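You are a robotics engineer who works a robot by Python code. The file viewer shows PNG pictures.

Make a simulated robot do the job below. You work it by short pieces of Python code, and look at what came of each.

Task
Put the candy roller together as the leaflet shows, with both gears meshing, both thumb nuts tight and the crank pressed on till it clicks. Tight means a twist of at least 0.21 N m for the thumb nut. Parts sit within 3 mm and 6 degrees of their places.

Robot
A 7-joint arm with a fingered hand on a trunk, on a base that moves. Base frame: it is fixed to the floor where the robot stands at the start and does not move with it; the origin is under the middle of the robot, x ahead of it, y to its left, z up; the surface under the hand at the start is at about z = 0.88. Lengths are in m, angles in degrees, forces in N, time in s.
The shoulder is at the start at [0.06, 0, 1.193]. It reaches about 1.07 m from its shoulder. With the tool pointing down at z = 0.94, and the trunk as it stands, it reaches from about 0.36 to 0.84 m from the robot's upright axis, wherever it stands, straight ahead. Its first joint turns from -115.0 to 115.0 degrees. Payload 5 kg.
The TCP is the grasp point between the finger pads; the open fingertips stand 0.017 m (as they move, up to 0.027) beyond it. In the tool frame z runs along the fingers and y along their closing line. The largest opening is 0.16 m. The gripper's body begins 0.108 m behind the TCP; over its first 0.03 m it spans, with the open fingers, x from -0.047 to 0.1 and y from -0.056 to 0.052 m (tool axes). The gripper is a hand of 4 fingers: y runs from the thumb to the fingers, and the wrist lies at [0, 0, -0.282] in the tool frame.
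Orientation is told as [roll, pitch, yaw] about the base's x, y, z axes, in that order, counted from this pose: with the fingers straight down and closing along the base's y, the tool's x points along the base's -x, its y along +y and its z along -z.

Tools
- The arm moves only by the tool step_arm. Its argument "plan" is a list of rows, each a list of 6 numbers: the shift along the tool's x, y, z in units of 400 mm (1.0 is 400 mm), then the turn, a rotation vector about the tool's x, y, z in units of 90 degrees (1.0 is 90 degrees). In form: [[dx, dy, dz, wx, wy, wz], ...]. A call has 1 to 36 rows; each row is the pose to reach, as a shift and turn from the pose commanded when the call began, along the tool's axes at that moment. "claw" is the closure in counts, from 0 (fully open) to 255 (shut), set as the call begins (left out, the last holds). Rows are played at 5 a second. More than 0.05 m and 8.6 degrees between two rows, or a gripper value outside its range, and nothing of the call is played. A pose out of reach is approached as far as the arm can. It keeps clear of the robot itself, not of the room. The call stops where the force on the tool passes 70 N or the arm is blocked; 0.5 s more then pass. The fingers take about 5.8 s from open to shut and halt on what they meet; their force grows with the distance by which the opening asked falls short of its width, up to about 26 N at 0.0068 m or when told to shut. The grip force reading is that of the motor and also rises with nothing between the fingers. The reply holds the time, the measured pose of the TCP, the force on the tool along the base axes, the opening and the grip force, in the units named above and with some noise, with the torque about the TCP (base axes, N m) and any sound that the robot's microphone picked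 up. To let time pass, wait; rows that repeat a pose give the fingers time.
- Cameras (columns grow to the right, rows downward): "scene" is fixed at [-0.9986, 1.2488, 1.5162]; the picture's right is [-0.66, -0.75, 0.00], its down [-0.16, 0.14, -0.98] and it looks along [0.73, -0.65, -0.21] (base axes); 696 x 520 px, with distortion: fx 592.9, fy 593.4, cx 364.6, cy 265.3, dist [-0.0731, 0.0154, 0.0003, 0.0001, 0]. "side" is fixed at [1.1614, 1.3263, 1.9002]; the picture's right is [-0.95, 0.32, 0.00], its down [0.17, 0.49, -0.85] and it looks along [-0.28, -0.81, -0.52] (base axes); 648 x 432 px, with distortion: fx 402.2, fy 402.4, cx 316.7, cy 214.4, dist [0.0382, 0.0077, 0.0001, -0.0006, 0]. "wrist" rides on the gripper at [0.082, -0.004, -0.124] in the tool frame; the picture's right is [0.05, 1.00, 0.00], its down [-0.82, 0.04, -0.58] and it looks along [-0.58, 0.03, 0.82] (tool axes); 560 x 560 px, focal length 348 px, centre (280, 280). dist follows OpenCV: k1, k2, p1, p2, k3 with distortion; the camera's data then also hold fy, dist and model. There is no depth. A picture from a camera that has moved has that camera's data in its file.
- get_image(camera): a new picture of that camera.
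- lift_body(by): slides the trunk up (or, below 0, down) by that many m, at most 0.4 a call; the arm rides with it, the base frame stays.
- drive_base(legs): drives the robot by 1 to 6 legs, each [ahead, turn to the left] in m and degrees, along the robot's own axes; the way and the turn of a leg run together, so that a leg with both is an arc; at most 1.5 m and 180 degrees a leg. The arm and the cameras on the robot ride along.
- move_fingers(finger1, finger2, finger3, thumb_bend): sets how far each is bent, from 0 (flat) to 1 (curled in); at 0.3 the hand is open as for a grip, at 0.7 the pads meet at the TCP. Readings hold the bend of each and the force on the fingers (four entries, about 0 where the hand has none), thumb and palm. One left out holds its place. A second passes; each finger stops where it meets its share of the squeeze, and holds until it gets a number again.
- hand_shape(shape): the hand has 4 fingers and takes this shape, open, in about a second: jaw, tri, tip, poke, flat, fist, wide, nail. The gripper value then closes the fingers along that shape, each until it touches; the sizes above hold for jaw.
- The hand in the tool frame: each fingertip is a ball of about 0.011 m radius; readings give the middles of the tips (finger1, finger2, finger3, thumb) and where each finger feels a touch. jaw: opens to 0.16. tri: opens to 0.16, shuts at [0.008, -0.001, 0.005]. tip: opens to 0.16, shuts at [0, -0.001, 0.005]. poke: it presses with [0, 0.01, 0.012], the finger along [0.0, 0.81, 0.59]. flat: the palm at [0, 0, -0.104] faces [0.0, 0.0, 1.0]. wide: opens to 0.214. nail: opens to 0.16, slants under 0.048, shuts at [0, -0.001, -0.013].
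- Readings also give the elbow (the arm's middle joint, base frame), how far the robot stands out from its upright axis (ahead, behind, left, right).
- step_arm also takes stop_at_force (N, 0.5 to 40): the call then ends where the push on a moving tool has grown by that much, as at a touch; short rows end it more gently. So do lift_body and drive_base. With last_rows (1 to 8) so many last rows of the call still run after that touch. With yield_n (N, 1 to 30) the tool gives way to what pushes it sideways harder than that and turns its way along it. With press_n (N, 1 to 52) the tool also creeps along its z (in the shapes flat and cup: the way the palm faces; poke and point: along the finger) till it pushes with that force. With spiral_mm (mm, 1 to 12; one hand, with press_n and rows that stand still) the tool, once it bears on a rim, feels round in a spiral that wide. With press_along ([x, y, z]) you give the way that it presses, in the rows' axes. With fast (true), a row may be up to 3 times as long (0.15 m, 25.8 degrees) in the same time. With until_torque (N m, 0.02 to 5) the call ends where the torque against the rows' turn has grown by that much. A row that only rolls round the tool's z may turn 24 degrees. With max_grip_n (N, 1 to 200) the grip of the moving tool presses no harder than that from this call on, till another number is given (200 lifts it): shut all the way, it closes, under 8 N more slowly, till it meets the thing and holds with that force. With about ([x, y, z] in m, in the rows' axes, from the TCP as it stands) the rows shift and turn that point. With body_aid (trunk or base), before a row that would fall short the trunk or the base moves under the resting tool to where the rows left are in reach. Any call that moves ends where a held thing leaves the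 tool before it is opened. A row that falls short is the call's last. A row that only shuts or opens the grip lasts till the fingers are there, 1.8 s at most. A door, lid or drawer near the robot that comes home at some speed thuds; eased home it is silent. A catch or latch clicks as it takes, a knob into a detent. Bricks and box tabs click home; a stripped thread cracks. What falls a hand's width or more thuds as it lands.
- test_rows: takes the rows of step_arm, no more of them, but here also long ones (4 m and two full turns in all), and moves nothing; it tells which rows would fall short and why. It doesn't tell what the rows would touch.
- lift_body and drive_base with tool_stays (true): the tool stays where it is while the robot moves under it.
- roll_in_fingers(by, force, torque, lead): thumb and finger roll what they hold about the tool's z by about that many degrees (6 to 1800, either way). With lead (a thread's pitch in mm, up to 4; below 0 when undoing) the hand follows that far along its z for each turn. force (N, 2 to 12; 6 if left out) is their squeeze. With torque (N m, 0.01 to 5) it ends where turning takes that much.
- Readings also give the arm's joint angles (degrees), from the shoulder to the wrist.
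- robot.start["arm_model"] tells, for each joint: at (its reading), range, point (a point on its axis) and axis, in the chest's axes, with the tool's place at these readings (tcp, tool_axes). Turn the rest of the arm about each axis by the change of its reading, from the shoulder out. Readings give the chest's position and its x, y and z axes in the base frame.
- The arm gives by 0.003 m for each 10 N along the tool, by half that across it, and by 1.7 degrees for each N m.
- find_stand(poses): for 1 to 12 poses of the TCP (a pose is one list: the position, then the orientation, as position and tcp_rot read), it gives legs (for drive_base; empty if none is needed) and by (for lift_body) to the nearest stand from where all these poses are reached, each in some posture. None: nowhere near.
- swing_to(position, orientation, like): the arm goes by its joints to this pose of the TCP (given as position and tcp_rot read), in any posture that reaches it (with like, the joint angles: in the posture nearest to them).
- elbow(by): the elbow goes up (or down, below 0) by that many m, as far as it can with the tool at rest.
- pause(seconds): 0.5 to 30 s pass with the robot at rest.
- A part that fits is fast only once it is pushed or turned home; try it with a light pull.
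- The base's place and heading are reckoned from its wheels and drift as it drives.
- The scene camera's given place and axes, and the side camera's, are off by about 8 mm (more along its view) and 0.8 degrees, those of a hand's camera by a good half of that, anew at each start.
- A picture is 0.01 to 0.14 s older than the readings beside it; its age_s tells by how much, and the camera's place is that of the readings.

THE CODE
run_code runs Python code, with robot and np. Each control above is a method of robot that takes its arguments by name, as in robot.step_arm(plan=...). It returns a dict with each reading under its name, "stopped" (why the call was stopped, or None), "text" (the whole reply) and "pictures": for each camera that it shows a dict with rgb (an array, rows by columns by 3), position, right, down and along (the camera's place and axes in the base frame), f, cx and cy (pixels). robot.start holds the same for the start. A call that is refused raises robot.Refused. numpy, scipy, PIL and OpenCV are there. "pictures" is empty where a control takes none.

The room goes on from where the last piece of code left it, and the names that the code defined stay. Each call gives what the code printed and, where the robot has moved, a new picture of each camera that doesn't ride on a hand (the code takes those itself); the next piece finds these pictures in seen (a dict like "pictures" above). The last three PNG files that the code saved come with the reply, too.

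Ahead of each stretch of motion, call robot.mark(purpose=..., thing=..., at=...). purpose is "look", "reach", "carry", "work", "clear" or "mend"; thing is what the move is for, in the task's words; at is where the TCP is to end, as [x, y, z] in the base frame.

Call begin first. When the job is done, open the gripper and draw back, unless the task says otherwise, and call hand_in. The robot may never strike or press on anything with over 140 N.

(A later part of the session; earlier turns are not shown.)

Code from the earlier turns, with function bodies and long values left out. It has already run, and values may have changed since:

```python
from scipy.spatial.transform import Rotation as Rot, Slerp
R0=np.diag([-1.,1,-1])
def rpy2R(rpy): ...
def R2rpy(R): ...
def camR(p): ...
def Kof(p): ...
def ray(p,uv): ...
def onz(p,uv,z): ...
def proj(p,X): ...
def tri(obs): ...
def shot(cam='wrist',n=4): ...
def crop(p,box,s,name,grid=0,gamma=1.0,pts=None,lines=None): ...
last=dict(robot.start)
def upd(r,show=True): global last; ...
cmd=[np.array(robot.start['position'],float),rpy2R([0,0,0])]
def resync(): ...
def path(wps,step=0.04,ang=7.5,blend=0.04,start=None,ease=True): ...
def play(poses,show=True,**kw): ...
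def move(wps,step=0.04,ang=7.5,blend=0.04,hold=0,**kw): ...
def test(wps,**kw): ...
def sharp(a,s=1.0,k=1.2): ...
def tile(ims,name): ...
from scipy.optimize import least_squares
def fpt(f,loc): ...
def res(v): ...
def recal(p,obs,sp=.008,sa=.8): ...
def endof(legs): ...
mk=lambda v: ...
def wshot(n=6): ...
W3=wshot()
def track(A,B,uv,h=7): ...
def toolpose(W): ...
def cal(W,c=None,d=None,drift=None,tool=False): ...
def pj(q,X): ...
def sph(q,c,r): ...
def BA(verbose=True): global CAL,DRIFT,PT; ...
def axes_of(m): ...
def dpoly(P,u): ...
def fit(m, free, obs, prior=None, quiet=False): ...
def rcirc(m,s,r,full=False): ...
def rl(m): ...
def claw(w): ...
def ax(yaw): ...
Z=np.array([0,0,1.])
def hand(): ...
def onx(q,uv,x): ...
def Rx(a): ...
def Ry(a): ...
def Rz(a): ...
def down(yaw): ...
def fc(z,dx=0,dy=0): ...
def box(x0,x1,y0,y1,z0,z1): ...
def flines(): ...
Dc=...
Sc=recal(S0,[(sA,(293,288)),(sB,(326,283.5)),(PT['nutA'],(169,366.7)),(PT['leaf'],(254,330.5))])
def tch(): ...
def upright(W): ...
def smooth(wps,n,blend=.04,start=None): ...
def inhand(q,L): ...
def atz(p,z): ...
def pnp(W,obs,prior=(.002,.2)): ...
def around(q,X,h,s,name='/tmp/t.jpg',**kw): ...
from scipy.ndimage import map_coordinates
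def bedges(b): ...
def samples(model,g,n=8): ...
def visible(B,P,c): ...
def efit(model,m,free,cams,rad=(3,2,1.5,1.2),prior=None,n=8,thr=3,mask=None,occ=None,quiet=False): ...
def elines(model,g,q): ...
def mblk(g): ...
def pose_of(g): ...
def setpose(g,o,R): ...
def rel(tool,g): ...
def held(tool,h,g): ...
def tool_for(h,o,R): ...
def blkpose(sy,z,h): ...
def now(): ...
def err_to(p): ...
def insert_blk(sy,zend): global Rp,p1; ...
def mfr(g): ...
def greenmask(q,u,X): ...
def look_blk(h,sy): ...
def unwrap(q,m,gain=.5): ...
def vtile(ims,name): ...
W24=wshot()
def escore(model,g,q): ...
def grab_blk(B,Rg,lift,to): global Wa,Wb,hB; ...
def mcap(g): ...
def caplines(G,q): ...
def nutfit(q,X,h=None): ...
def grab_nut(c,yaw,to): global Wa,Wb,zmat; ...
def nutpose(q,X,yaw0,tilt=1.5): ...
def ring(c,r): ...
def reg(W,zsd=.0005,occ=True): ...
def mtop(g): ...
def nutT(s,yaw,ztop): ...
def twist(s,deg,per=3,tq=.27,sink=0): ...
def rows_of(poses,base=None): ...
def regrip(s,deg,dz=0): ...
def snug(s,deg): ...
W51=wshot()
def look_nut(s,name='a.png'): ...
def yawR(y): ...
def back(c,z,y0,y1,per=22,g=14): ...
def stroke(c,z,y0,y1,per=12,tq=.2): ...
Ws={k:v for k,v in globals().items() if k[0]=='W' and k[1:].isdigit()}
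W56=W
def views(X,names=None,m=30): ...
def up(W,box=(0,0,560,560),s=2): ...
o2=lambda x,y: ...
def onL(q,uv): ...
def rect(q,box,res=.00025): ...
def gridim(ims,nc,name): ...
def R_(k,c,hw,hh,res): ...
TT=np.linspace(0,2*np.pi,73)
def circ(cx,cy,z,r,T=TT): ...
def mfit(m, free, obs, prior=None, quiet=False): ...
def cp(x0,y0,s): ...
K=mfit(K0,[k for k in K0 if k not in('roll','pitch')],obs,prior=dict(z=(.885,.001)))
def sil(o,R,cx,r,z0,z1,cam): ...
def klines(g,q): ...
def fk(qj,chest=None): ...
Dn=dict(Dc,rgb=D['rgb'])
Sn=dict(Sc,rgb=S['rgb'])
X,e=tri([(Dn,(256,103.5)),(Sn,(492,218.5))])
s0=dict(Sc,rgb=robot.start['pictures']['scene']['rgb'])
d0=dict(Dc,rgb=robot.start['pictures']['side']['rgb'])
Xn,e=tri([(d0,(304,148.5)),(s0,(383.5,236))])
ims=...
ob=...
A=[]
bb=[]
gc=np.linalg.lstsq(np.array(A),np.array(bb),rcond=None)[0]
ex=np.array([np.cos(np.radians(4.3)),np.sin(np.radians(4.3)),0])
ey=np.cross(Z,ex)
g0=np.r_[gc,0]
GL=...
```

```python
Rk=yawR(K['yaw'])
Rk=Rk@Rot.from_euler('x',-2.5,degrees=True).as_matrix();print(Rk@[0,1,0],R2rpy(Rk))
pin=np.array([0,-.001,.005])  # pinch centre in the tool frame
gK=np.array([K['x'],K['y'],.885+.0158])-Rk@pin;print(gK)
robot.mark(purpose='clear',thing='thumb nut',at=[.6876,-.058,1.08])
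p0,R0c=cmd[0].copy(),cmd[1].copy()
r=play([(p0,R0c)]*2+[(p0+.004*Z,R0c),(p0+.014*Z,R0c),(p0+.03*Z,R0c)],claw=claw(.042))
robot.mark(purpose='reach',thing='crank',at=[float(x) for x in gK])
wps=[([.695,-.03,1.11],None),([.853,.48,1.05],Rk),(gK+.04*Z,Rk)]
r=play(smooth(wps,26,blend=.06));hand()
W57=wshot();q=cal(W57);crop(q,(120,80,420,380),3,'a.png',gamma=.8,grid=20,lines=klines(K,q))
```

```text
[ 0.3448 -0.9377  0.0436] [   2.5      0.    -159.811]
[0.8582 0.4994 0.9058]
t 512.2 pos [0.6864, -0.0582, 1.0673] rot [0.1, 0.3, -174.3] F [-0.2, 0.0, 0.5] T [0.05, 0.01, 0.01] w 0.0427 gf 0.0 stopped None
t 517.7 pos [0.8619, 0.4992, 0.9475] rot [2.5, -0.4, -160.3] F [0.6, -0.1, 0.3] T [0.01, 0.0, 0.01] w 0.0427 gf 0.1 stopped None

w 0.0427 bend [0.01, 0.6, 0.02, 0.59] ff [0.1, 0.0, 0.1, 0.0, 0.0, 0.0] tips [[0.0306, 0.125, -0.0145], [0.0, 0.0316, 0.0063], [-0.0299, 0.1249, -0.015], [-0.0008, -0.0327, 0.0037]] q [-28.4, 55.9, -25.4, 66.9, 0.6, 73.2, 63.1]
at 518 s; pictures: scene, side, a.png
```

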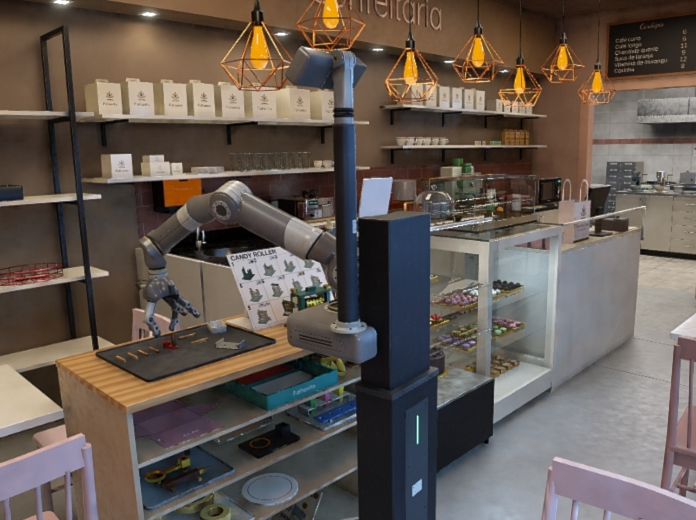

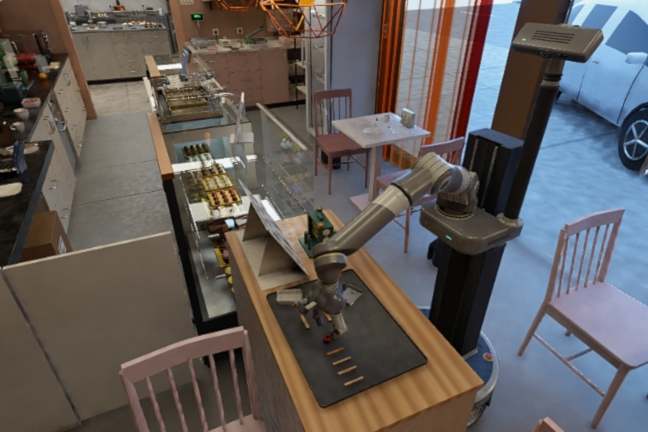

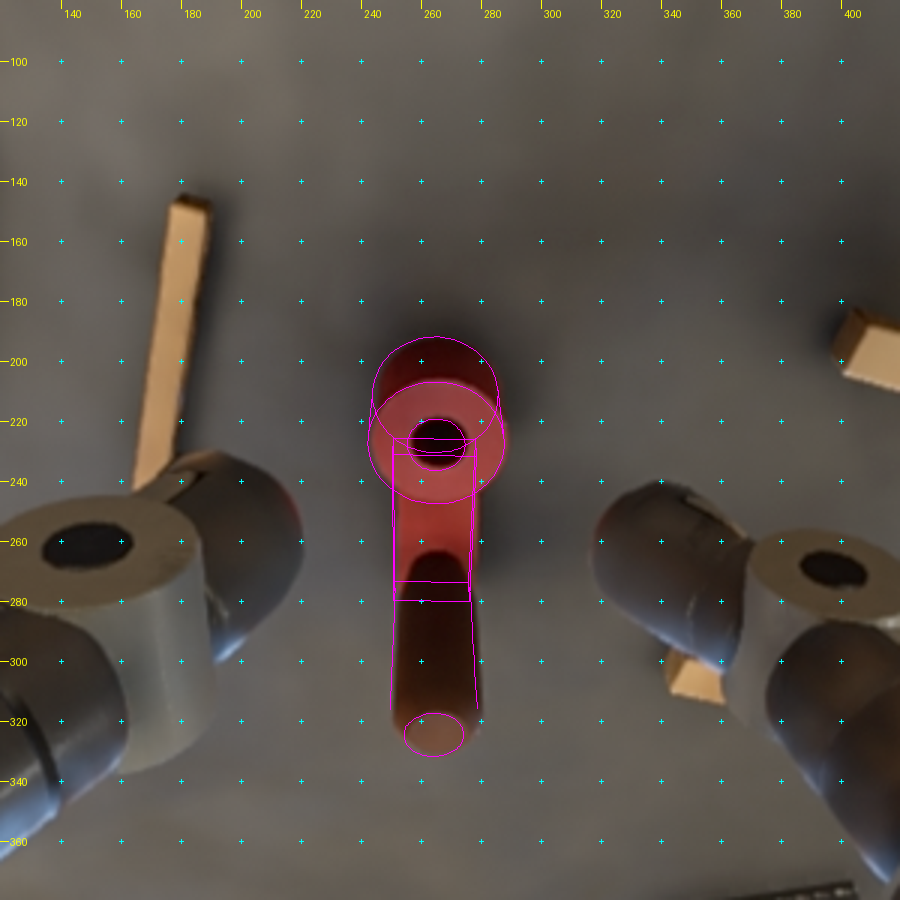

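```python
def kvis(g,P,c):
    # visibility of local points P from local camera c
    t=np.linspace(0.0006,.07,140);d=c-P;d/=np.linalg.norm(d,axis=1)[:,None];X=P[:,None]+t[None,:,None]*d[:,None];e=.0002
    r=np.hypot(X[...,0],X[...,1]);hub=(r<g['rh']-e)&(r>g['rb']+e)&(X[...,2]>e)&(X[...,2]<g['hh']-e)
    arm=(X[...,0]>.008)&(X[...,0]<g['La']-e)&(abs(X[...,1])<g['wa']-e)&(X[...,2]>e)&(X[...,2]<g['ta']-e)
    hd=(np.hypot(X[...,0]-g['L'],X[...,1])<g['rk']-e)&(X[...,2]>g['ta'])&(X[...,2]<g['hk']-e)
    return ~(hub|arm|hd).any(1)
def kcurves(g,cam):
    R,o=axes_of(g);T=TT[:-1:2];Tb=T[abs(T-np.pi)<np.pi-.8];t=np.linspace(.1,.9,8)[:,None]
    Ls=[circ(0,0,g['hh'],g['rh'],T),circ(0,0,g['hh'],g['rb'],T[::2]),circ(0,0,0,g['rh'],Tb),circ(0,0,0,g['rb'],T[::2]),circ(g['L'],0,g['hk'],g['rt'],T[::2])]+sil(o,R,g['L'],g['rk'],.016,g['hk']-.007,cam)+[l[2:-2] for l in sil(o,R,0,g['rh'],0,g['hh'],cam)]
    for e in bedges((.009,g['La'],-g['wa'],g['wa'],0,g['ta'])):
        e=np.array(e)
        if e[:,0].max()>.01: Ls.append(e[0]+t*(e[1]-e[0]))
    P=np.vstack(Ls);Tn=np.vstack([np.gradient(l,axis=0) for l in Ls]);return P,Tn/np.linalg.norm(Tn,axis=1)[:,None]
def kfit(m,free,q,rad=(3,2,1.5,1.2),prior=None,thr=2.5,mask=None,gam=.7):
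    g=dict(m);img=255*(q['rgb']/255.)**gam
    for rr in rad:
        P,T=kcurves(g,q['position']);R,o=axes_of(g);ok=kvis(g,P,R.T@(q['position']-o));X=o+P@R.T;u=pj(q,X);t=pj(q,X+1e-4*T@R.T)-u;t/=np.linalg.norm(t,axis=1)[:,None]+1e-12;N=np.c_[-t[:,1],t[:,0]]
        if mask: ok&=mask(u,P)
        s=np.arange(-rr-.5,rr+.51,.25);prof=0
        for k in(-.7,0,.7):
            C=u[:,None]+k*t[:,None]+s[None,:,None]*N[:,None];prof=prof+np.stack([map_coordinates(img[...,c],[C[...,1],C[...,0]],order=1,mode='nearest') for c in range(3)],-1)/3
        G=np.linalg.norm(prof[:,4:]-prof[:,:-4],axis=2)/1.73;ss=s[2:-2];i=G.argmax(1);gm=G.max(1);ok&=(i>0)&(i<len(ss)-1)&(gm>thr)
        Wt=np.clip(G-.75*gm[:,None],0,None)*(abs(ss[None]-ss[i][:,None])<1.1);so=(Wt*ss).sum(1)/(Wt.sum(1)+1e-9)
        U=(u+so[:,None]*N)[ok];w=np.sqrt(np.minimum(gm[ok]/15,1));Nk=N[ok]
        def rs(v):
            h=dict(g);h.update(zip(free,v));P,_=kcurves(h,q['position']);R,o=axes_of(h)
            return np.r_[((pj(q,(o+P@R.T)[ok])-U)*Nk).sum(1)*w,[(h[k]-mu)/sd*.5 for k,(mu,sd) in (prior or {}).items()]]
        s=least_squares(rs,[g[k] for k in free],x_scale='jac',loss='soft_l1',f_scale=.4);g.update(zip(free,map(float,s.x)))
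    sd=.4*np.sqrt(np.diag(np.linalg.pinv(s.jac.T@s.jac)))
    print(' '.join('%s=%.4f(%.4f)'%(k,g[k],e) for k,e in zip(free,sd)),'| n',len(s.fun),'med %.2f'%np.median(abs(s.fun)));return g
q=cal(W57);K2=kfit(K,['x','y','yaw'],q);_=kfit(K,['x','y','z','yaw','hh','roll','pitch'],q)
cmd[0],cmd[1]=q['tool'][0].copy(),q['tool'][1].copy();print(cmd[0],R2rpy(cmd[1]))
Rk=rpy2R([2.5,0,K2['yaw']]);gK=np.array([K2['x'],K2['y'],.885+.0152])-Rk@pin
robot.mark(purpose='reach',thing='crank',at=[float(x) for x in gK])
r=play(smooth([(gK+.02*Z,Rk),(gK,Rk)],7,blend=.01),stop_at_force=4,claw=claw(.038))
r=play([tuple(cmd)]*6,claw=255,max_grip_n=4);hand();tch()
W58=wshot();q=cal(W58);crop(q,(170,170,370,400),4,'a.png',gamma=.8,grid=20,lines=klines(K2,q))
```

```text
x=0.8585(0.0000) y=0.4997(0.0000) yaw=-159.5193(0.1006) | n 140 med 0.25
x=0.8576(0.0001) y=0.4992(0.0001) z=0.8844(0.0002) yaw=-159.3038(0.1069) hh=0.0187(0.0002) roll=0.3484(0.1234) pitch=-0.9664(0.3343) | n 147 med 0.23
[0.8605 0.4998 0.9466] [   2.4674   -0.2717 -160.3576]
t 520.0 pos [0.8587, 0.4984, 0.9052] rot [2.4, 0.1, -159.2] F [1.5, 0.1, -0.9] T [-0.01, 0.01, -0.03] w 0.037 gf 0.0 stopped None
t 522.4 pos [0.8592, 0.4987, 0.905] rot [2.4, 0.1, -159.2] F [0.7, 0.0, -0.7] T [-0.01, -0.04, 0.01] w 0.0187 gf 4.0 stopped None
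w 0.0187 bend [0.17, 0.65, 0.18, 0.65] ff [0.0, 4.4, 0.0, 0.0, 4.5, 0.1] tips [[0.0304, 0.1064, -0.002], [-0.0001, 0.0201, 0.0056], [-0.0302, 0.1068, -0.0018], [-0.0003, -0.0231, 0.0037]] q [-28.8, 58.5, -25.6, 68.9, 4.6, 67.3, 62.8]
touch [None, [-0.0015, 0.0119, 0.0057], None, [-0.0013, -0.0119, 0.005]] meanF [-0.02, 0.25, -0.16] heard None
at 522 s; pictures: scene, side, a.png
```

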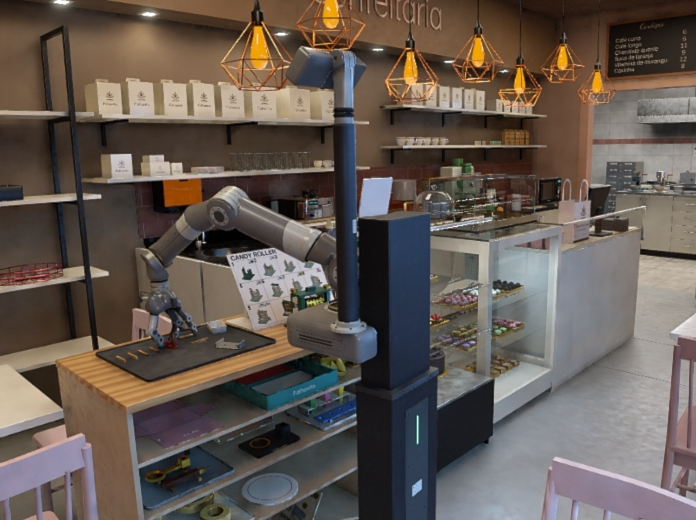

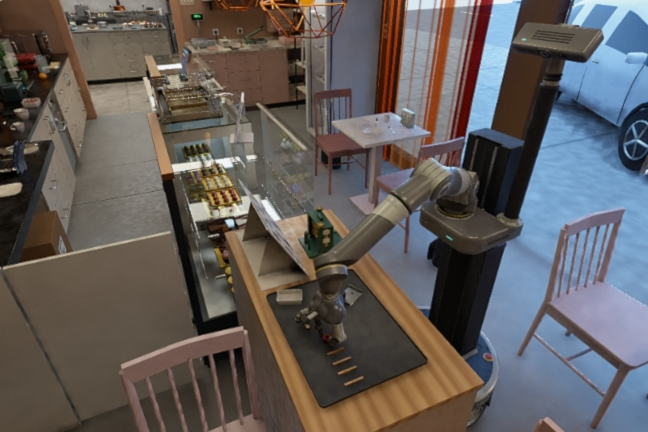

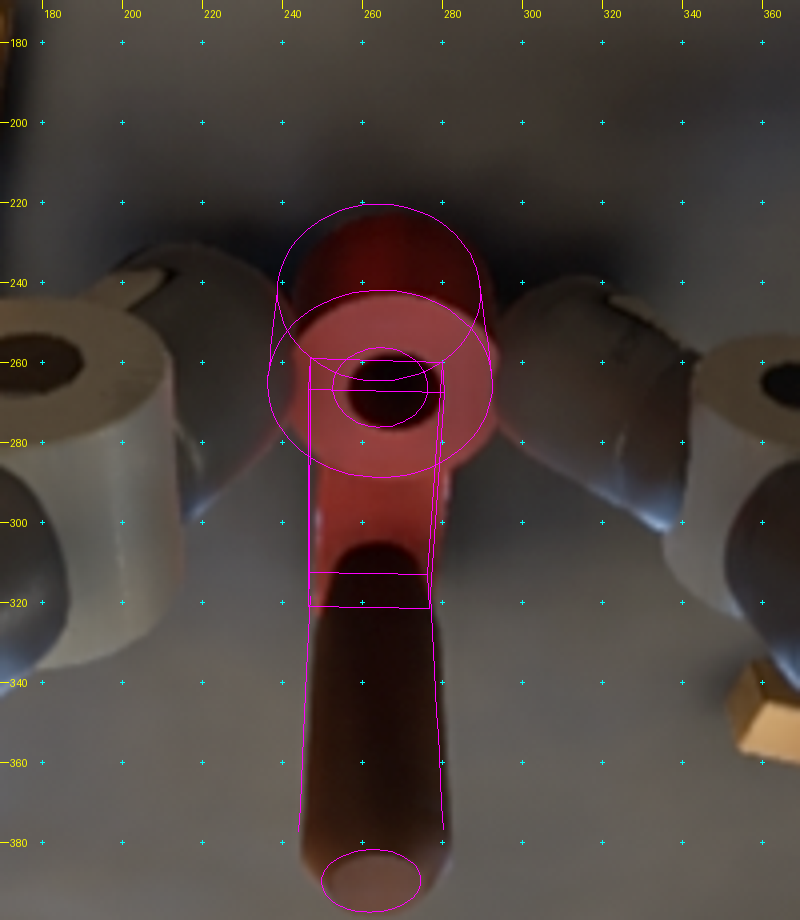

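```python
robot.mark(purpose='carry',thing='crank',at=[float(x) for x in gK+.02*Z])
da=np.array([np.cos(np.radians(K2['yaw'])),np.sin(np.radians(K2['yaw'])),0])
r=play(smooth([(gK+.02*Z+.008*da,Rk)],6));hand();tch()
W59=wshot();q=cal(W59);crop(q,(170,170,370,400),4,'a.png',gamma=.8,grid=20)
rs_=[robot.get_image(camera='wrist') for i in range(1)];print(rs_[0].keys())
```

```text
t 524.0 pos [0.8507, 0.4952, 0.9266] rot [2.5, 0.3, -159.1] F [0.0, 1.0, -1.4] T [-0.02, 0.02, -0.01] w 0.0186 gf 3.9 stopped None
w 0.0186 bend [0.19, 0.65, 0.18, 0.65] ff [0.0, 3.4, 0.0, 0.0, 3.7, 0.0] tips [[0.0298, 0.1051, -0.0011], [-0.0001, 0.0201, 0.0056], [-0.0302, 0.1068, -0.0018], [-0.0003, -0.0231, 0.0037]] q [-29.6, 55.8, -26.1, 71.2, 3.8, 67.9, 62.5]
touch [None, [-0.0024, 0.0117, 0.007], None, [-0.001, -0.0124, 0.0054]] meanF None heard None
dict_keys(['stopped', 'text', 'taken', 'pictures'])
at 524 s; pictures: scene, side, a.png
```

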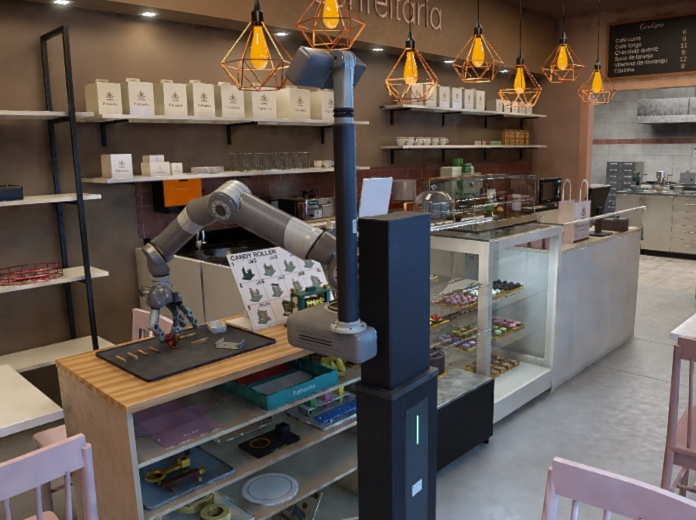

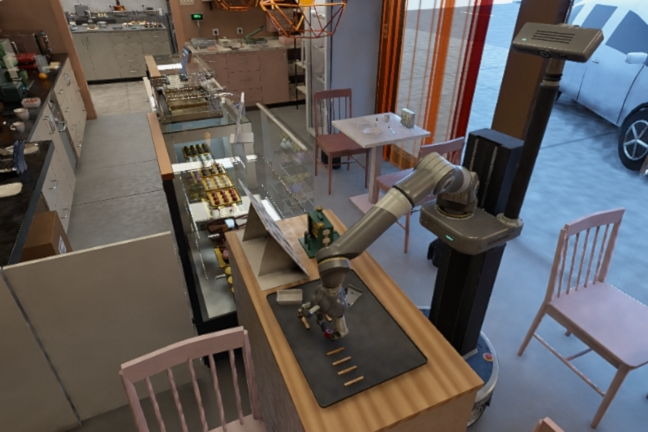

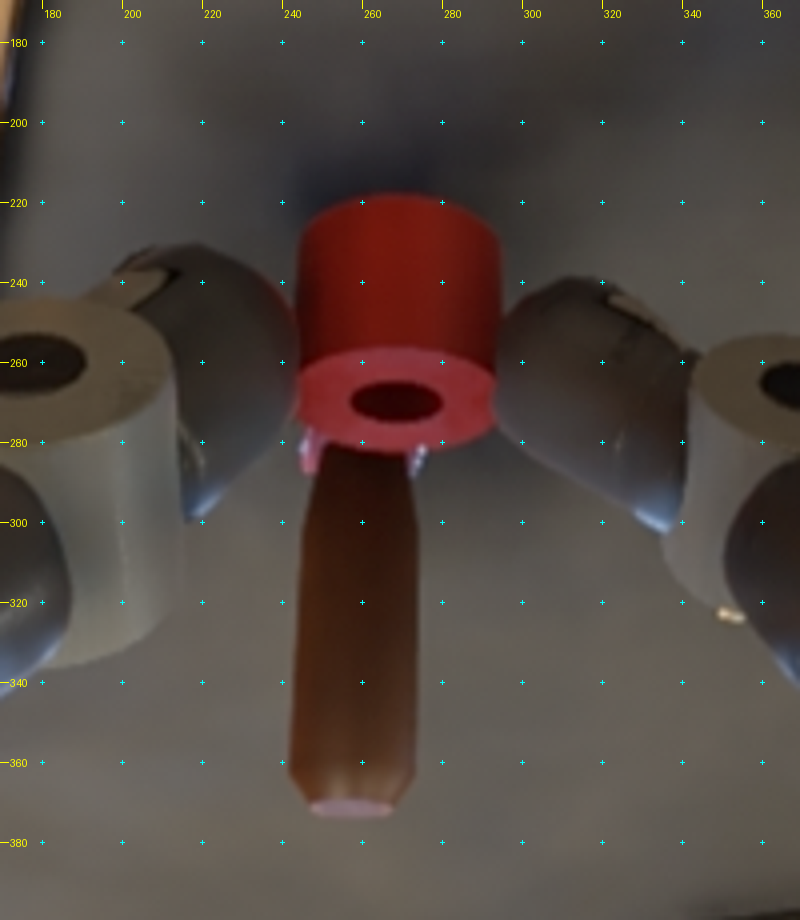

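```python
pu=np.array([0,-.0015,-.0047])
def kinit(pitch,zp=.0148,yaw=0):
    R=Rz(yaw)@Ry(pitch);return setpose(K,pu-R@[0,0,zp],R)
fm=lambda u,P:~(((u[:,0]<246.5)|(u[:,0]>291))&(u[:,1]>240)&(u[:,1]<282))
SIX=['x','y','z','roll','pitch','yaw']
def kshow(g):
    o,R=pose_of(g);print('pinch in crank',R.T@(pu-o),'axis',R[:,2],'arm',R[:,0],'pivot',np.degrees(np.arctan2(R[0,2],R[2,2])))
g58=kfit(kinit(0),SIX,upright(W58),rad=(6,4,3,2,1.5),mask=fm);kshow(g58)
g59=kfit(kinit(31,yaw=-3),SIX,upright(W59),rad=(6,4,3,2,1.5),mask=fm);kshow(g59)
tile([crop(upright(w),(190,190,350,410),4,'/tmp/t.jpg',gamma=.7,lines=klines(g,upright(w))) for w,g in((W58,g58),(W59,g59))],'a.png')
```

```text
x=0.0003(0.0002) y=-0.0009(0.0001) z=-0.0204(0.0002) roll=-2.2484(0.1114) pitch=-1.7137(0.3354) yaw=-1.6376(0.1123) | n 115 med 0.30
pinch in crank [ 0.0002 -0.0012  0.0157] axis [-0.0287  0.0401  0.9988] arm [ 0.9991 -0.0286  0.0299] pivot -1.6487626289706214
x=-0.0054(0.0002) y=-0.0003(0.0001) z=-0.0215(0.0003) roll=-4.3080(0.2002) pitch=25.8333(0.2172) yaw=-7.2552(0.1641) | n 109 med 0.30
pinch in crank [-0.0023 -0.0018  0.0175] axis [0.4405 0.0196 0.8975] arm [ 0.8929 -0.1137 -0.4358] pivot 26.143196079706986
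at 524 s; pictures: a.png
```

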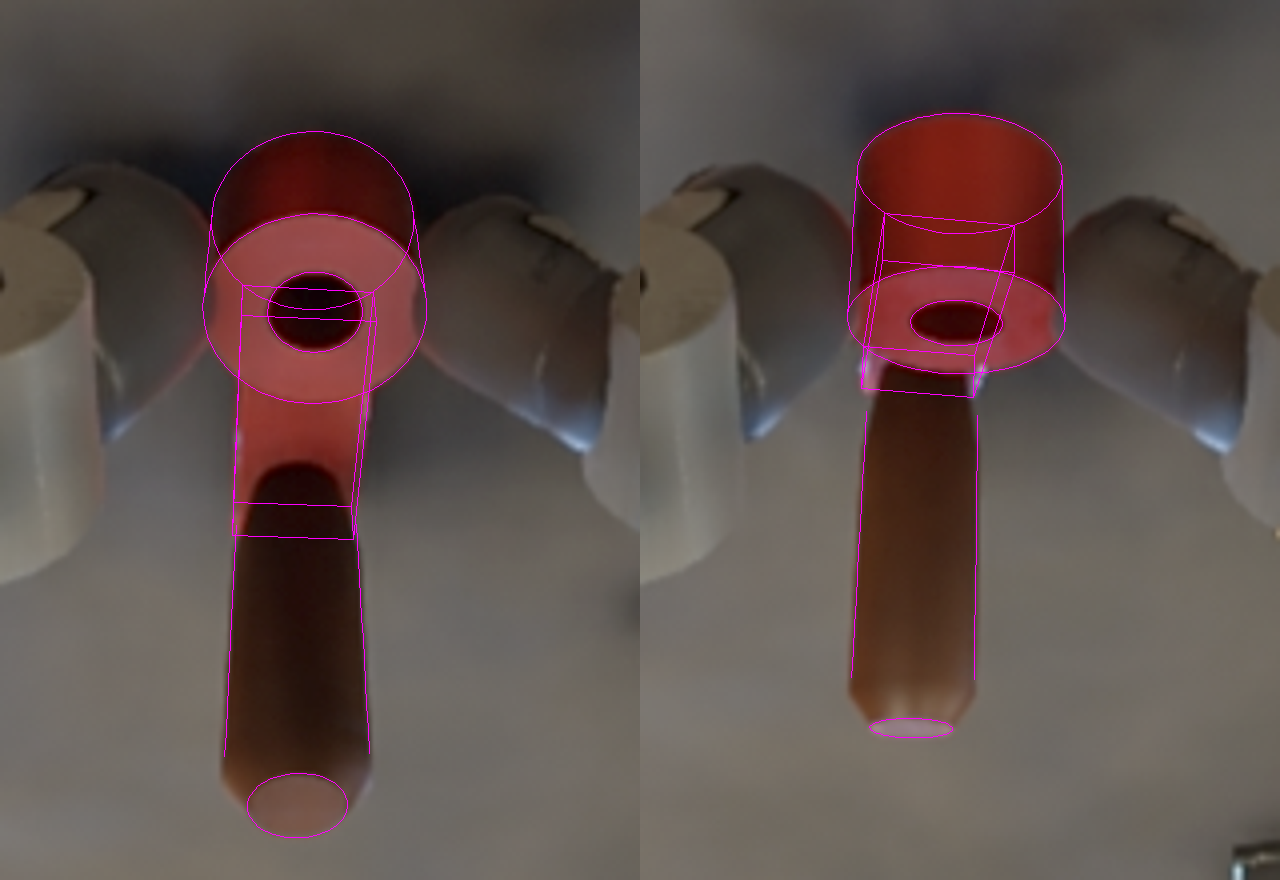

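```python
r=upd(robot.pause(seconds=1.5));tch();hand()
W60=wshot();g60=kfit(g59,SIX,upright(W60),mask=fm);kshow(g60)
def kworld(W,g):
    p,R=cal(W)['tool'];o,Rg=pose_of(g);return setpose(g,p+R@R0@o,R@R0@Rg)
for w,g in((W58,g58),(W60,g60)):
    o,R=pose_of(kworld(w,g));print(o,[o+R@[K['La'],s*.008,0] for s in(-1,1)])
```

```text
t 525.5 pos [0.8508, 0.4953, 0.9266] rot [2.5, 0.3, -159.2] F [-0.7, 0.3, 0.1] T [-0.01, -0.01, 0.0] w 0.0186 gf 4.6 stopped None
touch [None, [-0.0017, 0.0116, 0.0068], None, [-0.0002, -0.0119, 0.0053]] meanF [0.0, -0.08, -0.55] heard None
w 0.0186 bend [0.19, 0.65, 0.18, 0.65] ff [0.1, 3.6, 0.0, 0.0, 3.7, 0.1] tips [[0.0298, 0.1051, -0.0011], [-0.0001, 0.0201, 0.0056], [-0.0302, 0.1068, -0.0018], [-0.0003, -0.0231, 0.0037]] q [-29.6, 55.8, -26.1, 71.2, 3.8, 68.0, 62.5]
x=-0.0055(0.0002) y=-0.0003(0.0001) z=-0.0215(0.0003) roll=-4.6597(0.2011) pitch=26.1060(0.2094) yaw=-7.5326(0.1620) | n 104 med 0.28
pinch in crank [-0.0023 -0.0019  0.0174] axis [0.4454 0.023  0.895 ] arm [ 0.8902 -0.1177 -0.44  ] pivot 26.45928279149598
[0.8581 0.4977 0.8849] [array([0.8144, 0.4911, 0.886 ]), array([0.8196, 0.476 , 0.8861])]
[0.8562 0.4963 0.9042] [array([0.8165, 0.4943, 0.8849]), array([0.8207, 0.4789, 0.8844])]
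at 526 s; pictures: scene, side
```

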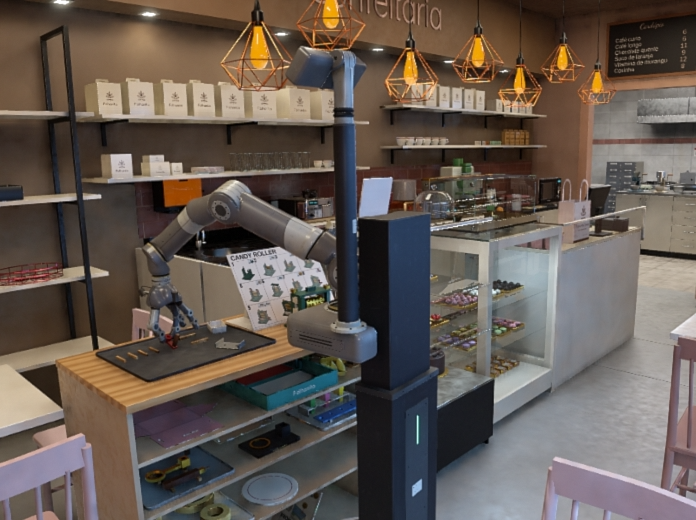

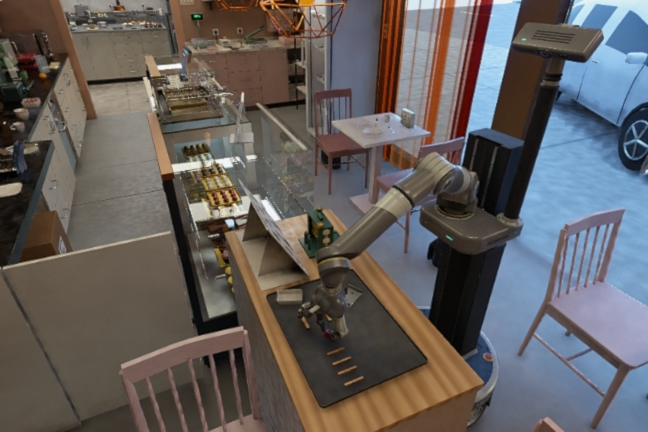

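```python
pin=R0@pu
def vault(W,g,dang,r1,dyaw=0,n=8):
    o,R=pose_of(kworld(W,g));E=o+R@[K['La']-.0003,0,.0003];p,Rt=cal(W)['tool'];P=p+Rt@pin
    e=R[:,1].copy();e[2]=0;e/=np.linalg.norm(e);v=P-E;va=e*(v@e);vr=v-va;r0=np.linalg.norm(vr);print('r0',r0)
    t=np.arange(1,n+1)/n;s=np.sin(t*np.pi/2)**2*.5+t*.5;ps=[]
    for u in s:
        Pn=E+va+Rot.from_rotvec(e*np.radians(dang*u)).apply(vr)*(1+(r1/r0-1)*u);Rn=Rz(dyaw*u)@cmd[1]
        ps.append((cmd[0]+cmd[1]@pin+(Pn-P)-Rn@pin,Rn))
    return ps
ps=vault(W60,g60,26,.047,dyaw=-2,n=7);print(ps[-1][0]-cmd[0])
robot.mark(purpose='carry',thing='crank',at=[float(x) for x in ps[-1][0]])
r=play(ps);hand();tch()
W61=wshot();g61=kfit(kinit(52,zp=.017,yaw=-5),SIX,upright(W61),rad=(7,5,3,2,1.5),mask=fm);kshow(g61)
tile([crop(upright(W61),(190,190,350,370),4,'/tmp/t.jpg',gamma=.7,lines=l,grid=10) for l in(None,klines(g61,upright(W61)))],'a.png')
```

```text
r0 0.04867464396591575
[-0.0189 -0.0052  0.0092]
t 527.4 pos [0.8328, 0.4908, 0.9357] rot [2.8, 0.2, -161.3] F [0.7, 0.8, 0.6] T [0.02, -0.01, -0.03] w 0.0186 gf 3.8 stopped None
w 0.0186 bend [0.19, 0.66, 0.18, 0.66] ff [0.0, 3.7, 0.0, 0.1, 3.9, 0.0] tips [[0.0298, 0.1051, -0.0011], [-0.0001, 0.0201, 0.0056], [-0.0302, 0.1068, -0.0018], [-0.0003, -0.0231, 0.0037]] q [-31.4, 52.8, -27.0, 76.2, 4.3, 66.4, 64.7]
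touch [None, [-0.0011, 0.0112, 0.0083], None, [-0.001, -0.0125, 0.0065]] meanF None heard None
x=-0.0146(0.0004) y=0.0011(0.0001) z=-0.0103(0.0006) roll=-11.8356(0.7259) pitch=50.6294(0.2887) yaw=-14.9575(0.5867) | n 62 med 0.27
pinch in crank [ 0.005  -0.0019  0.0149] axis [0.7839 0.0029 0.6208] arm [ 0.6128 -0.1637 -0.7731] pivot 51.621763013077555
at 527 s; pictures: scene, side, a.png
```

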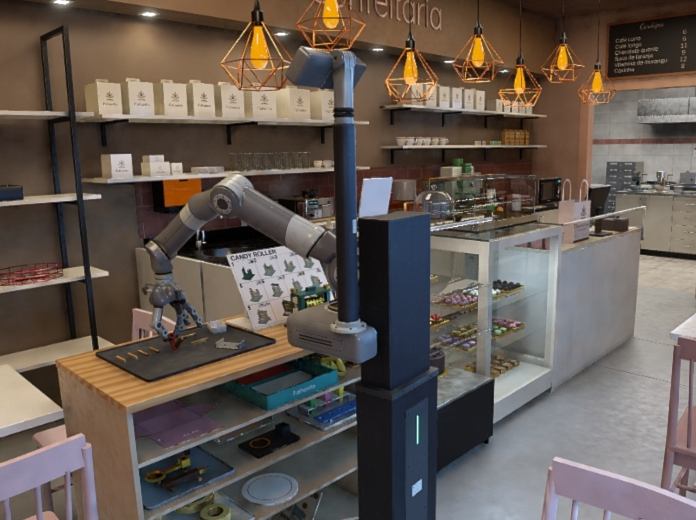

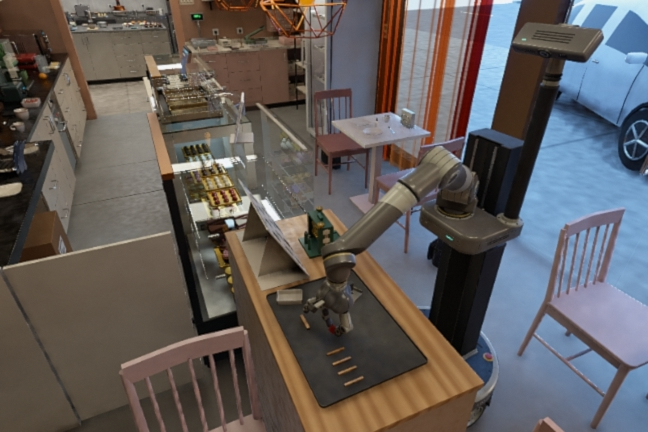

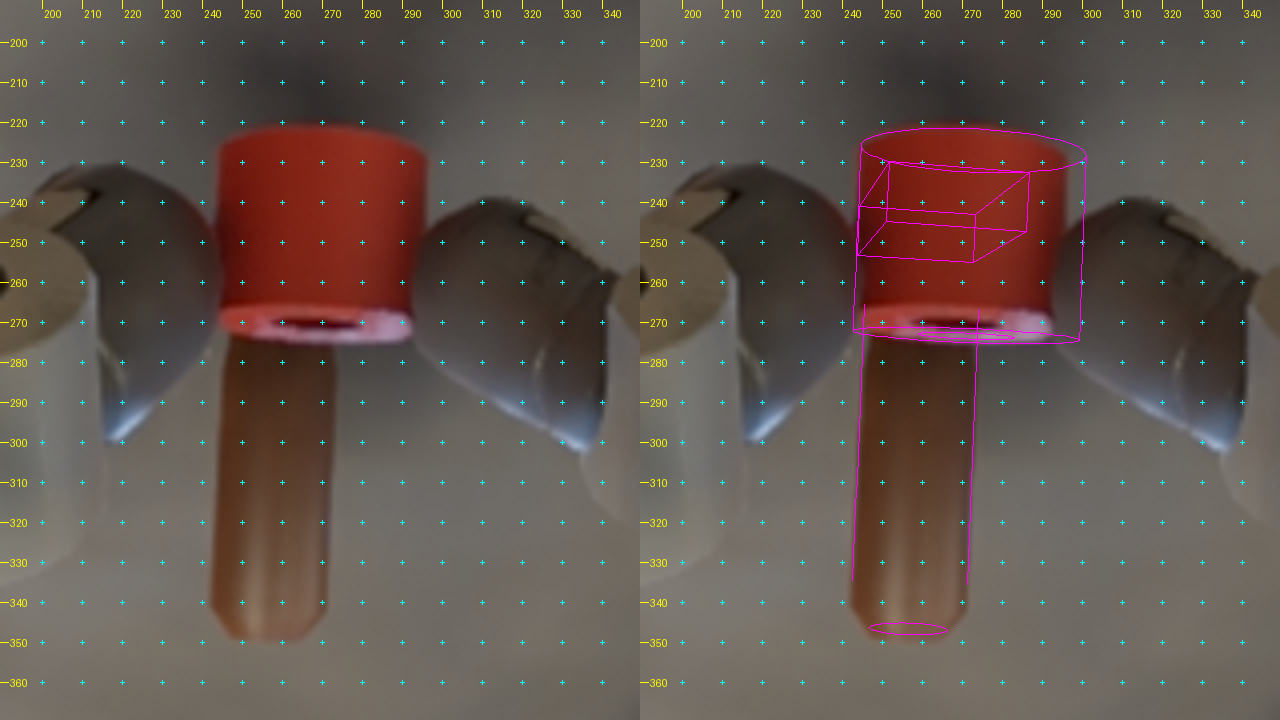

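```python
q=upright(W61);a=cp(190,190,4)
ob=[(q,'c',(0,0,0,'rh'),a((310,124),(240,133),(400,140),(218,152),(427,160))),(q,'c',(0,0,'hh','rh'),a((315,304),(318,343),(400,338),(412,326),(235,333))),
(q,'s',('L',0,'rk'),a((221,390),(211,595),(336,400),(328,595))),(q,'s',(0,0,'rh'),a((218,180),(427,190))),(q,'c',('L',0,'hk','rt'),a((268,641)))]
g=mfit(kinit(45,zp=.017,yaw=-5),SIX,ob);kshow(g)
g61=kfit(g,SIX,q,rad=(1.5,1.2),mask=fm);kshow(g61)
for w,g in((W60,g60),(W61,g61)):
    o,R=pose_of(kworld(w,g));print(o,[o+R@[K['La'],s*.008,0] for s in(-1,1)],cal(w)['tool'][0])
tile([crop(q,(210,200,330,360),6,'/tmp/t.jpg',gamma=.7,lines=l,grid=10) for l in(None,klines(g61,q))],'a.png')
```

```text
x=-0.0088(0.0004) y=-0.0001(0.0001) z=-0.0201(0.0006) roll=-6.8284(0.7017) pitch=44.7993(0.3954) yaw=-10.1812(0.5523) | rms 0.47 max 0.98
pinch in crank [-0.0046 -0.0019  0.0171] axis [ 0.7096 -0.0066  0.7045] arm [ 0.6984 -0.1254 -0.7046] pivot 45.20582569025014
x=-0.0082(0.0003) y=0.0001(0.0001) z=-0.0210(0.0004) roll=-8.0650(0.5056) pitch=44.3785(0.2131) yaw=-11.1197(0.3957) | n 85 med 0.32
pinch in crank [-0.0054 -0.0024  0.0173] axis [0.7065 0.0041 0.7077] arm [ 0.7013 -0.1378 -0.6994] pivot 44.954137586578085
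[0.8562 0.4963 0.9042] [array([0.8165, 0.4943, 0.8849]), array([0.8207, 0.4789, 0.8844])] [0.8507 0.4948 0.9256]
[0.8405 0.492  0.9137] [array([0.8084, 0.4943, 0.8834]), array([0.812 , 0.4787, 0.8825])] [0.8323 0.4903 0.9347]
at 527 s; pictures: a.png
```

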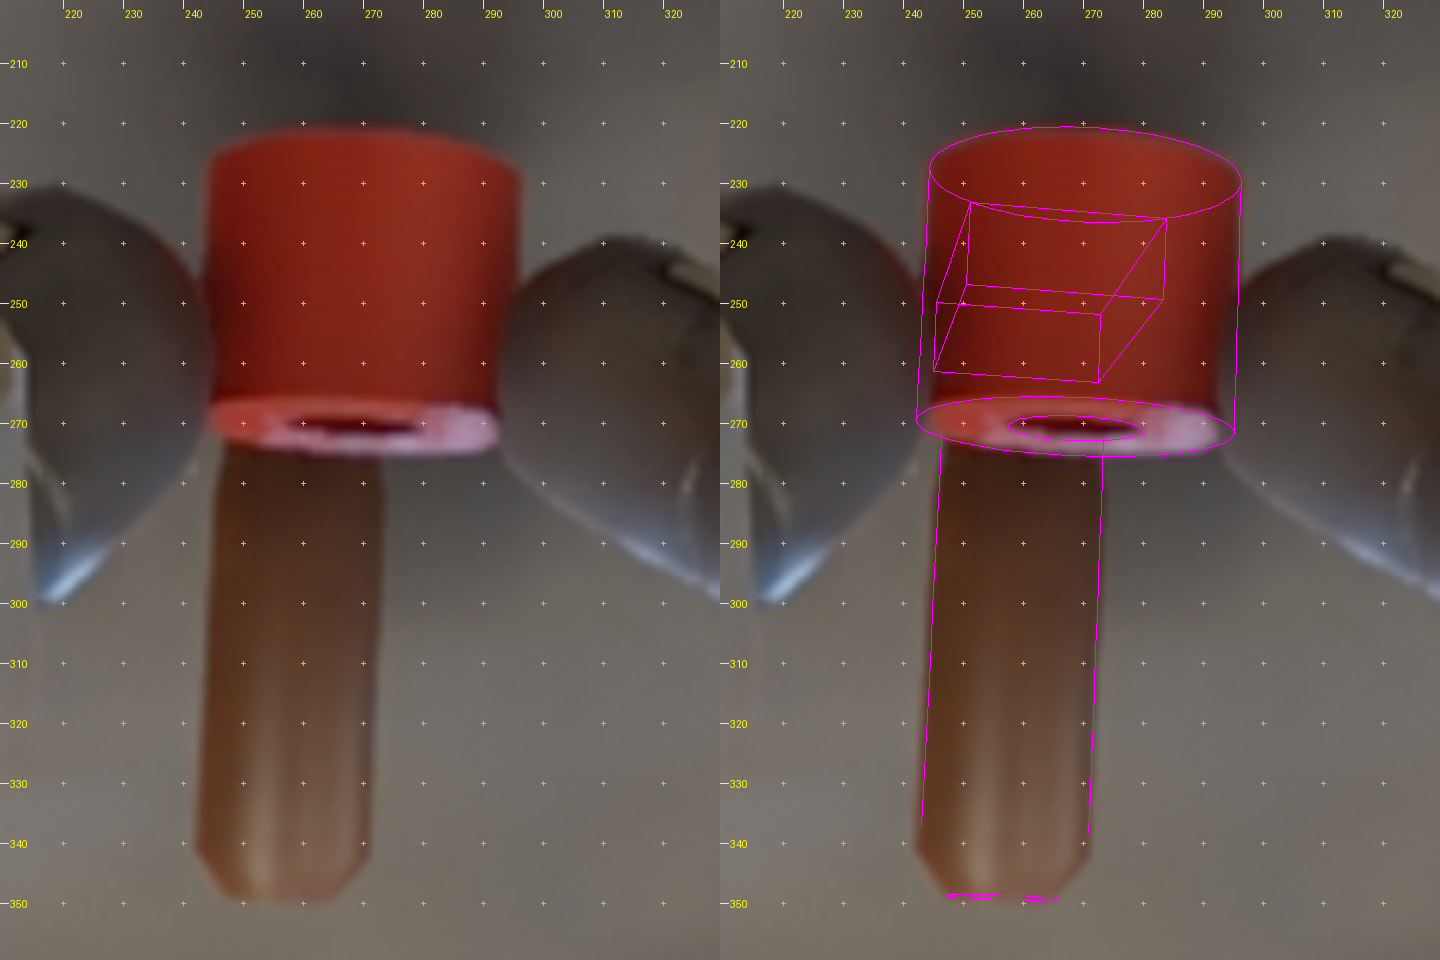

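```python
def onmat(W,g):
    o,R=pose_of(g);v=o-upright(W)['position'];v/=np.linalg.norm(v);ow,Rw=pose_of(kworld(W,g))
    zl=min((ow+Rw@[K['La']-.0003,s*.0075,.0003])[2] for s in(-1,1));print('end z',zl);return setpose(g,o+v*(.885-zl)/v[2],R)
g61m=onmat(W61,g61);kshow(g61m)
ps=vault(W61,g61m,28,.0465,dyaw=-2,n=7);print(ps[-1][0]-cmd[0])
robot.mark(purpose='carry',thing='crank',at=[float(x) for x in ps[-1][0]])
r=play(ps);hand();tch()
W62=wshot();q=upright(W62)
tile([crop(q,(210,190,330,350),6,'/tmp/t.jpg',gamma=.7,lines=l,grid=10) for l in(None,klines(kinit(70,.016),q))],'a.png')
```

```text
end z 0.8829830960347678
pinch in crank [-0.0033 -0.0021  0.0166] axis [0.7065 0.0041 0.7077] arm [ 0.7013 -0.1378 -0.6994] pivot 44.9541375865781
r0 0.04929632056305479
[-0.0227 -0.0053  0.002 ]
t 529.0 pos [0.8104, 0.4843, 0.9387] rot [2.6, 0.5, -163.5] F [0.4, -0.3, 4.2] T [-0.05, -0.05, -0.05] w 0.0179 gf 4.3 stopped None
w 0.0179 bend [0.19, 0.65, 0.18, 0.65] ff [0.1, 5.9, 0.0, 0.1, 4.9, 0.0] tips [[0.0298, 0.1051, -0.0011], [0.0003, 0.0199, 0.0067], [-0.0302, 0.1068, -0.0018], [-0.0006, -0.0211, 0.0041]] q [-33.3, 49.4, -27.8, 82.4, 5.6, 63.1, 67.1]
touch [None, [0.0004, 0.0125, 0.0094], None, [-0.0013, -0.012, 0.0055]] meanF None heard None
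at 529 s; pictures: scene, side, a.png
```

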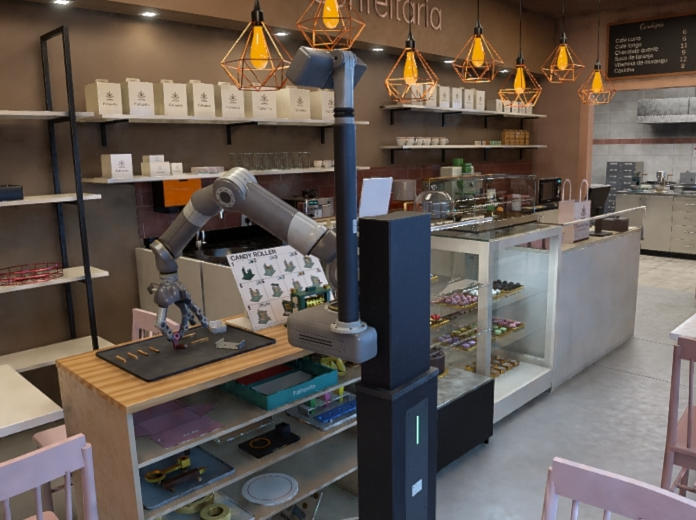

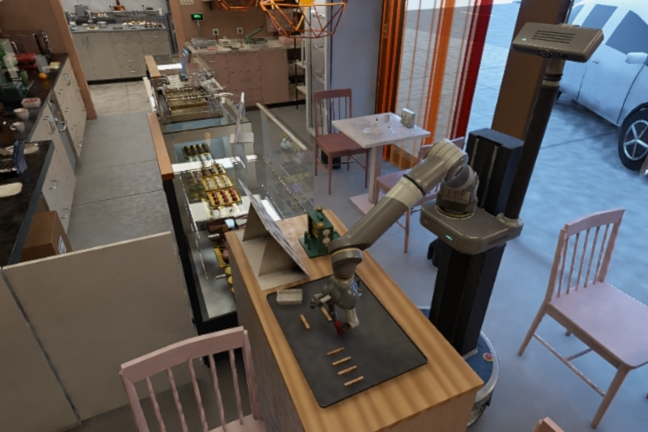

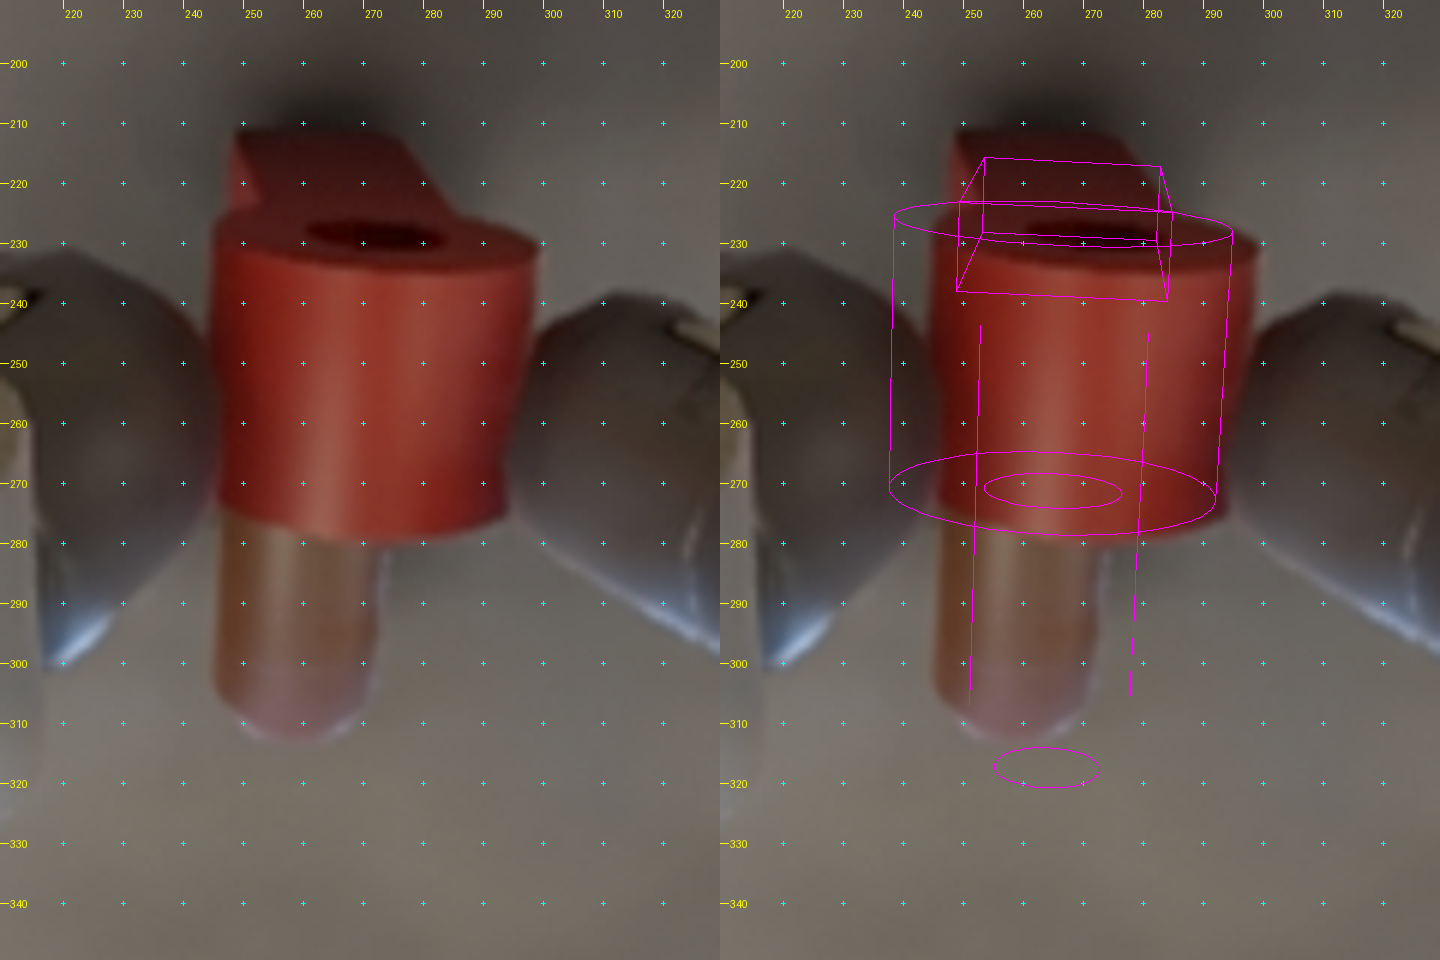

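```python
q=upright(W62);a=cp(210,190,6)
ob=[(q,'c',(0,0,0,'rh'),a((212,228),(541,250),(370,271),(490,222),(270,258))),(q,'c',(0,0,0,'rb'),a((305,232),(446,241))),(q,'c',(0,0,'hh','rh'),a((380,541),(270,527),(490,526))),
(q,'s',('L',0,'rk'),a((218,550),(212,670),(390,560),(381,660))),(q,'s',(0,0,'rh'),a((210,270),(538,290))),(q,'c',('L',0,'hk','rt'),a((298,741))),
(q,'l',((.01,'wa',0),(.04,'wa',0)),a((410,148),(452,208))),(q,'l',((.01,'-wa',0),(.04,'-wa',0)),a((238,142),(260,195))),(q,'l',(('La','wa',0),('La','-wa',0)),a((270,128),(370,132)))]
g=mfit(kinit(74,zp=.017,yaw=-5),SIX,ob);kshow(g);kshow(onmat(W62,g))
fm=lambda u,P:~(((u[:,0]<248)|(u[:,0]>291))&(u[:,1]>243)&(u[:,1]<280))
g62=kfit(g,SIX,q,rad=(1.5,1.2),mask=fm);kshow(g62);kshow(onmat(W62,g62))
def tipsin(g):
    o,R=pose_of(g);t=np.array(last['fingertips']);print('finger,thumb in crank',[R.T@(R0@t[i]-o) for i in(1,3)])
    m=R0@(t[1]+t[3])/2;d=m-o;d-=R[:,2]*(d@R[:,2]);print('pinch mid off axis (upright)',d)
tipsin(g62)
tile([crop(q,(210,190,330,330),6,'/tmp/t.jpg',gamma=.7,lines=l,grid=10) for l in(None,klines(g62,q))],'a.png')
```

```text
x=-0.0124(0.0003) y=0.0008(0.0001) z=-0.0137(0.0005) roll=-23.6598(1.1221) pitch=72.9828(0.1709) yaw=-26.0648(0.9747) | rms 0.64 max 1.42
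pinch in crank [-0.005  -0.0027  0.0144] axis [ 0.9631 -0.0243  0.2681] arm [ 0.2629 -0.1286 -0.9562] pivot 74.4464301333688
end z 0.8829161982438393
pinch in crank [-0.0027 -0.0023  0.0149] axis [ 0.9631 -0.0243  0.2681] arm [ 0.2629 -0.1286 -0.9562] pivot 74.4464301333688
x=-0.0113(0.0002) y=0.0009(0.0001) z=-0.0155(0.0004) roll=-24.5155(0.6250) pitch=72.9234(0.1409) yaw=-27.2272(0.5711) | n 97 med 0.15
pinch in crank [-0.0071 -0.0029  0.0139] axis [ 0.9632 -0.029   0.2672] arm [ 0.2611 -0.1344 -0.9559] pivot 74.49699993944259
end z 0.8810021370818788
pinch in crank [-0.0027 -0.0023  0.0148] axis [ 0.9632 -0.029   0.2672] arm [ 0.2611 -0.1344 -0.9559] pivot 74.49699993944259
finger,thumb in crank [array([-0.0081,  0.0185,  0.0124]), array([-0.0049, -0.0224,  0.0152])]
pinch mid off axis (upright) [-0.0018 -0.0011  0.0064]
at 529 s; pictures: a.png
```

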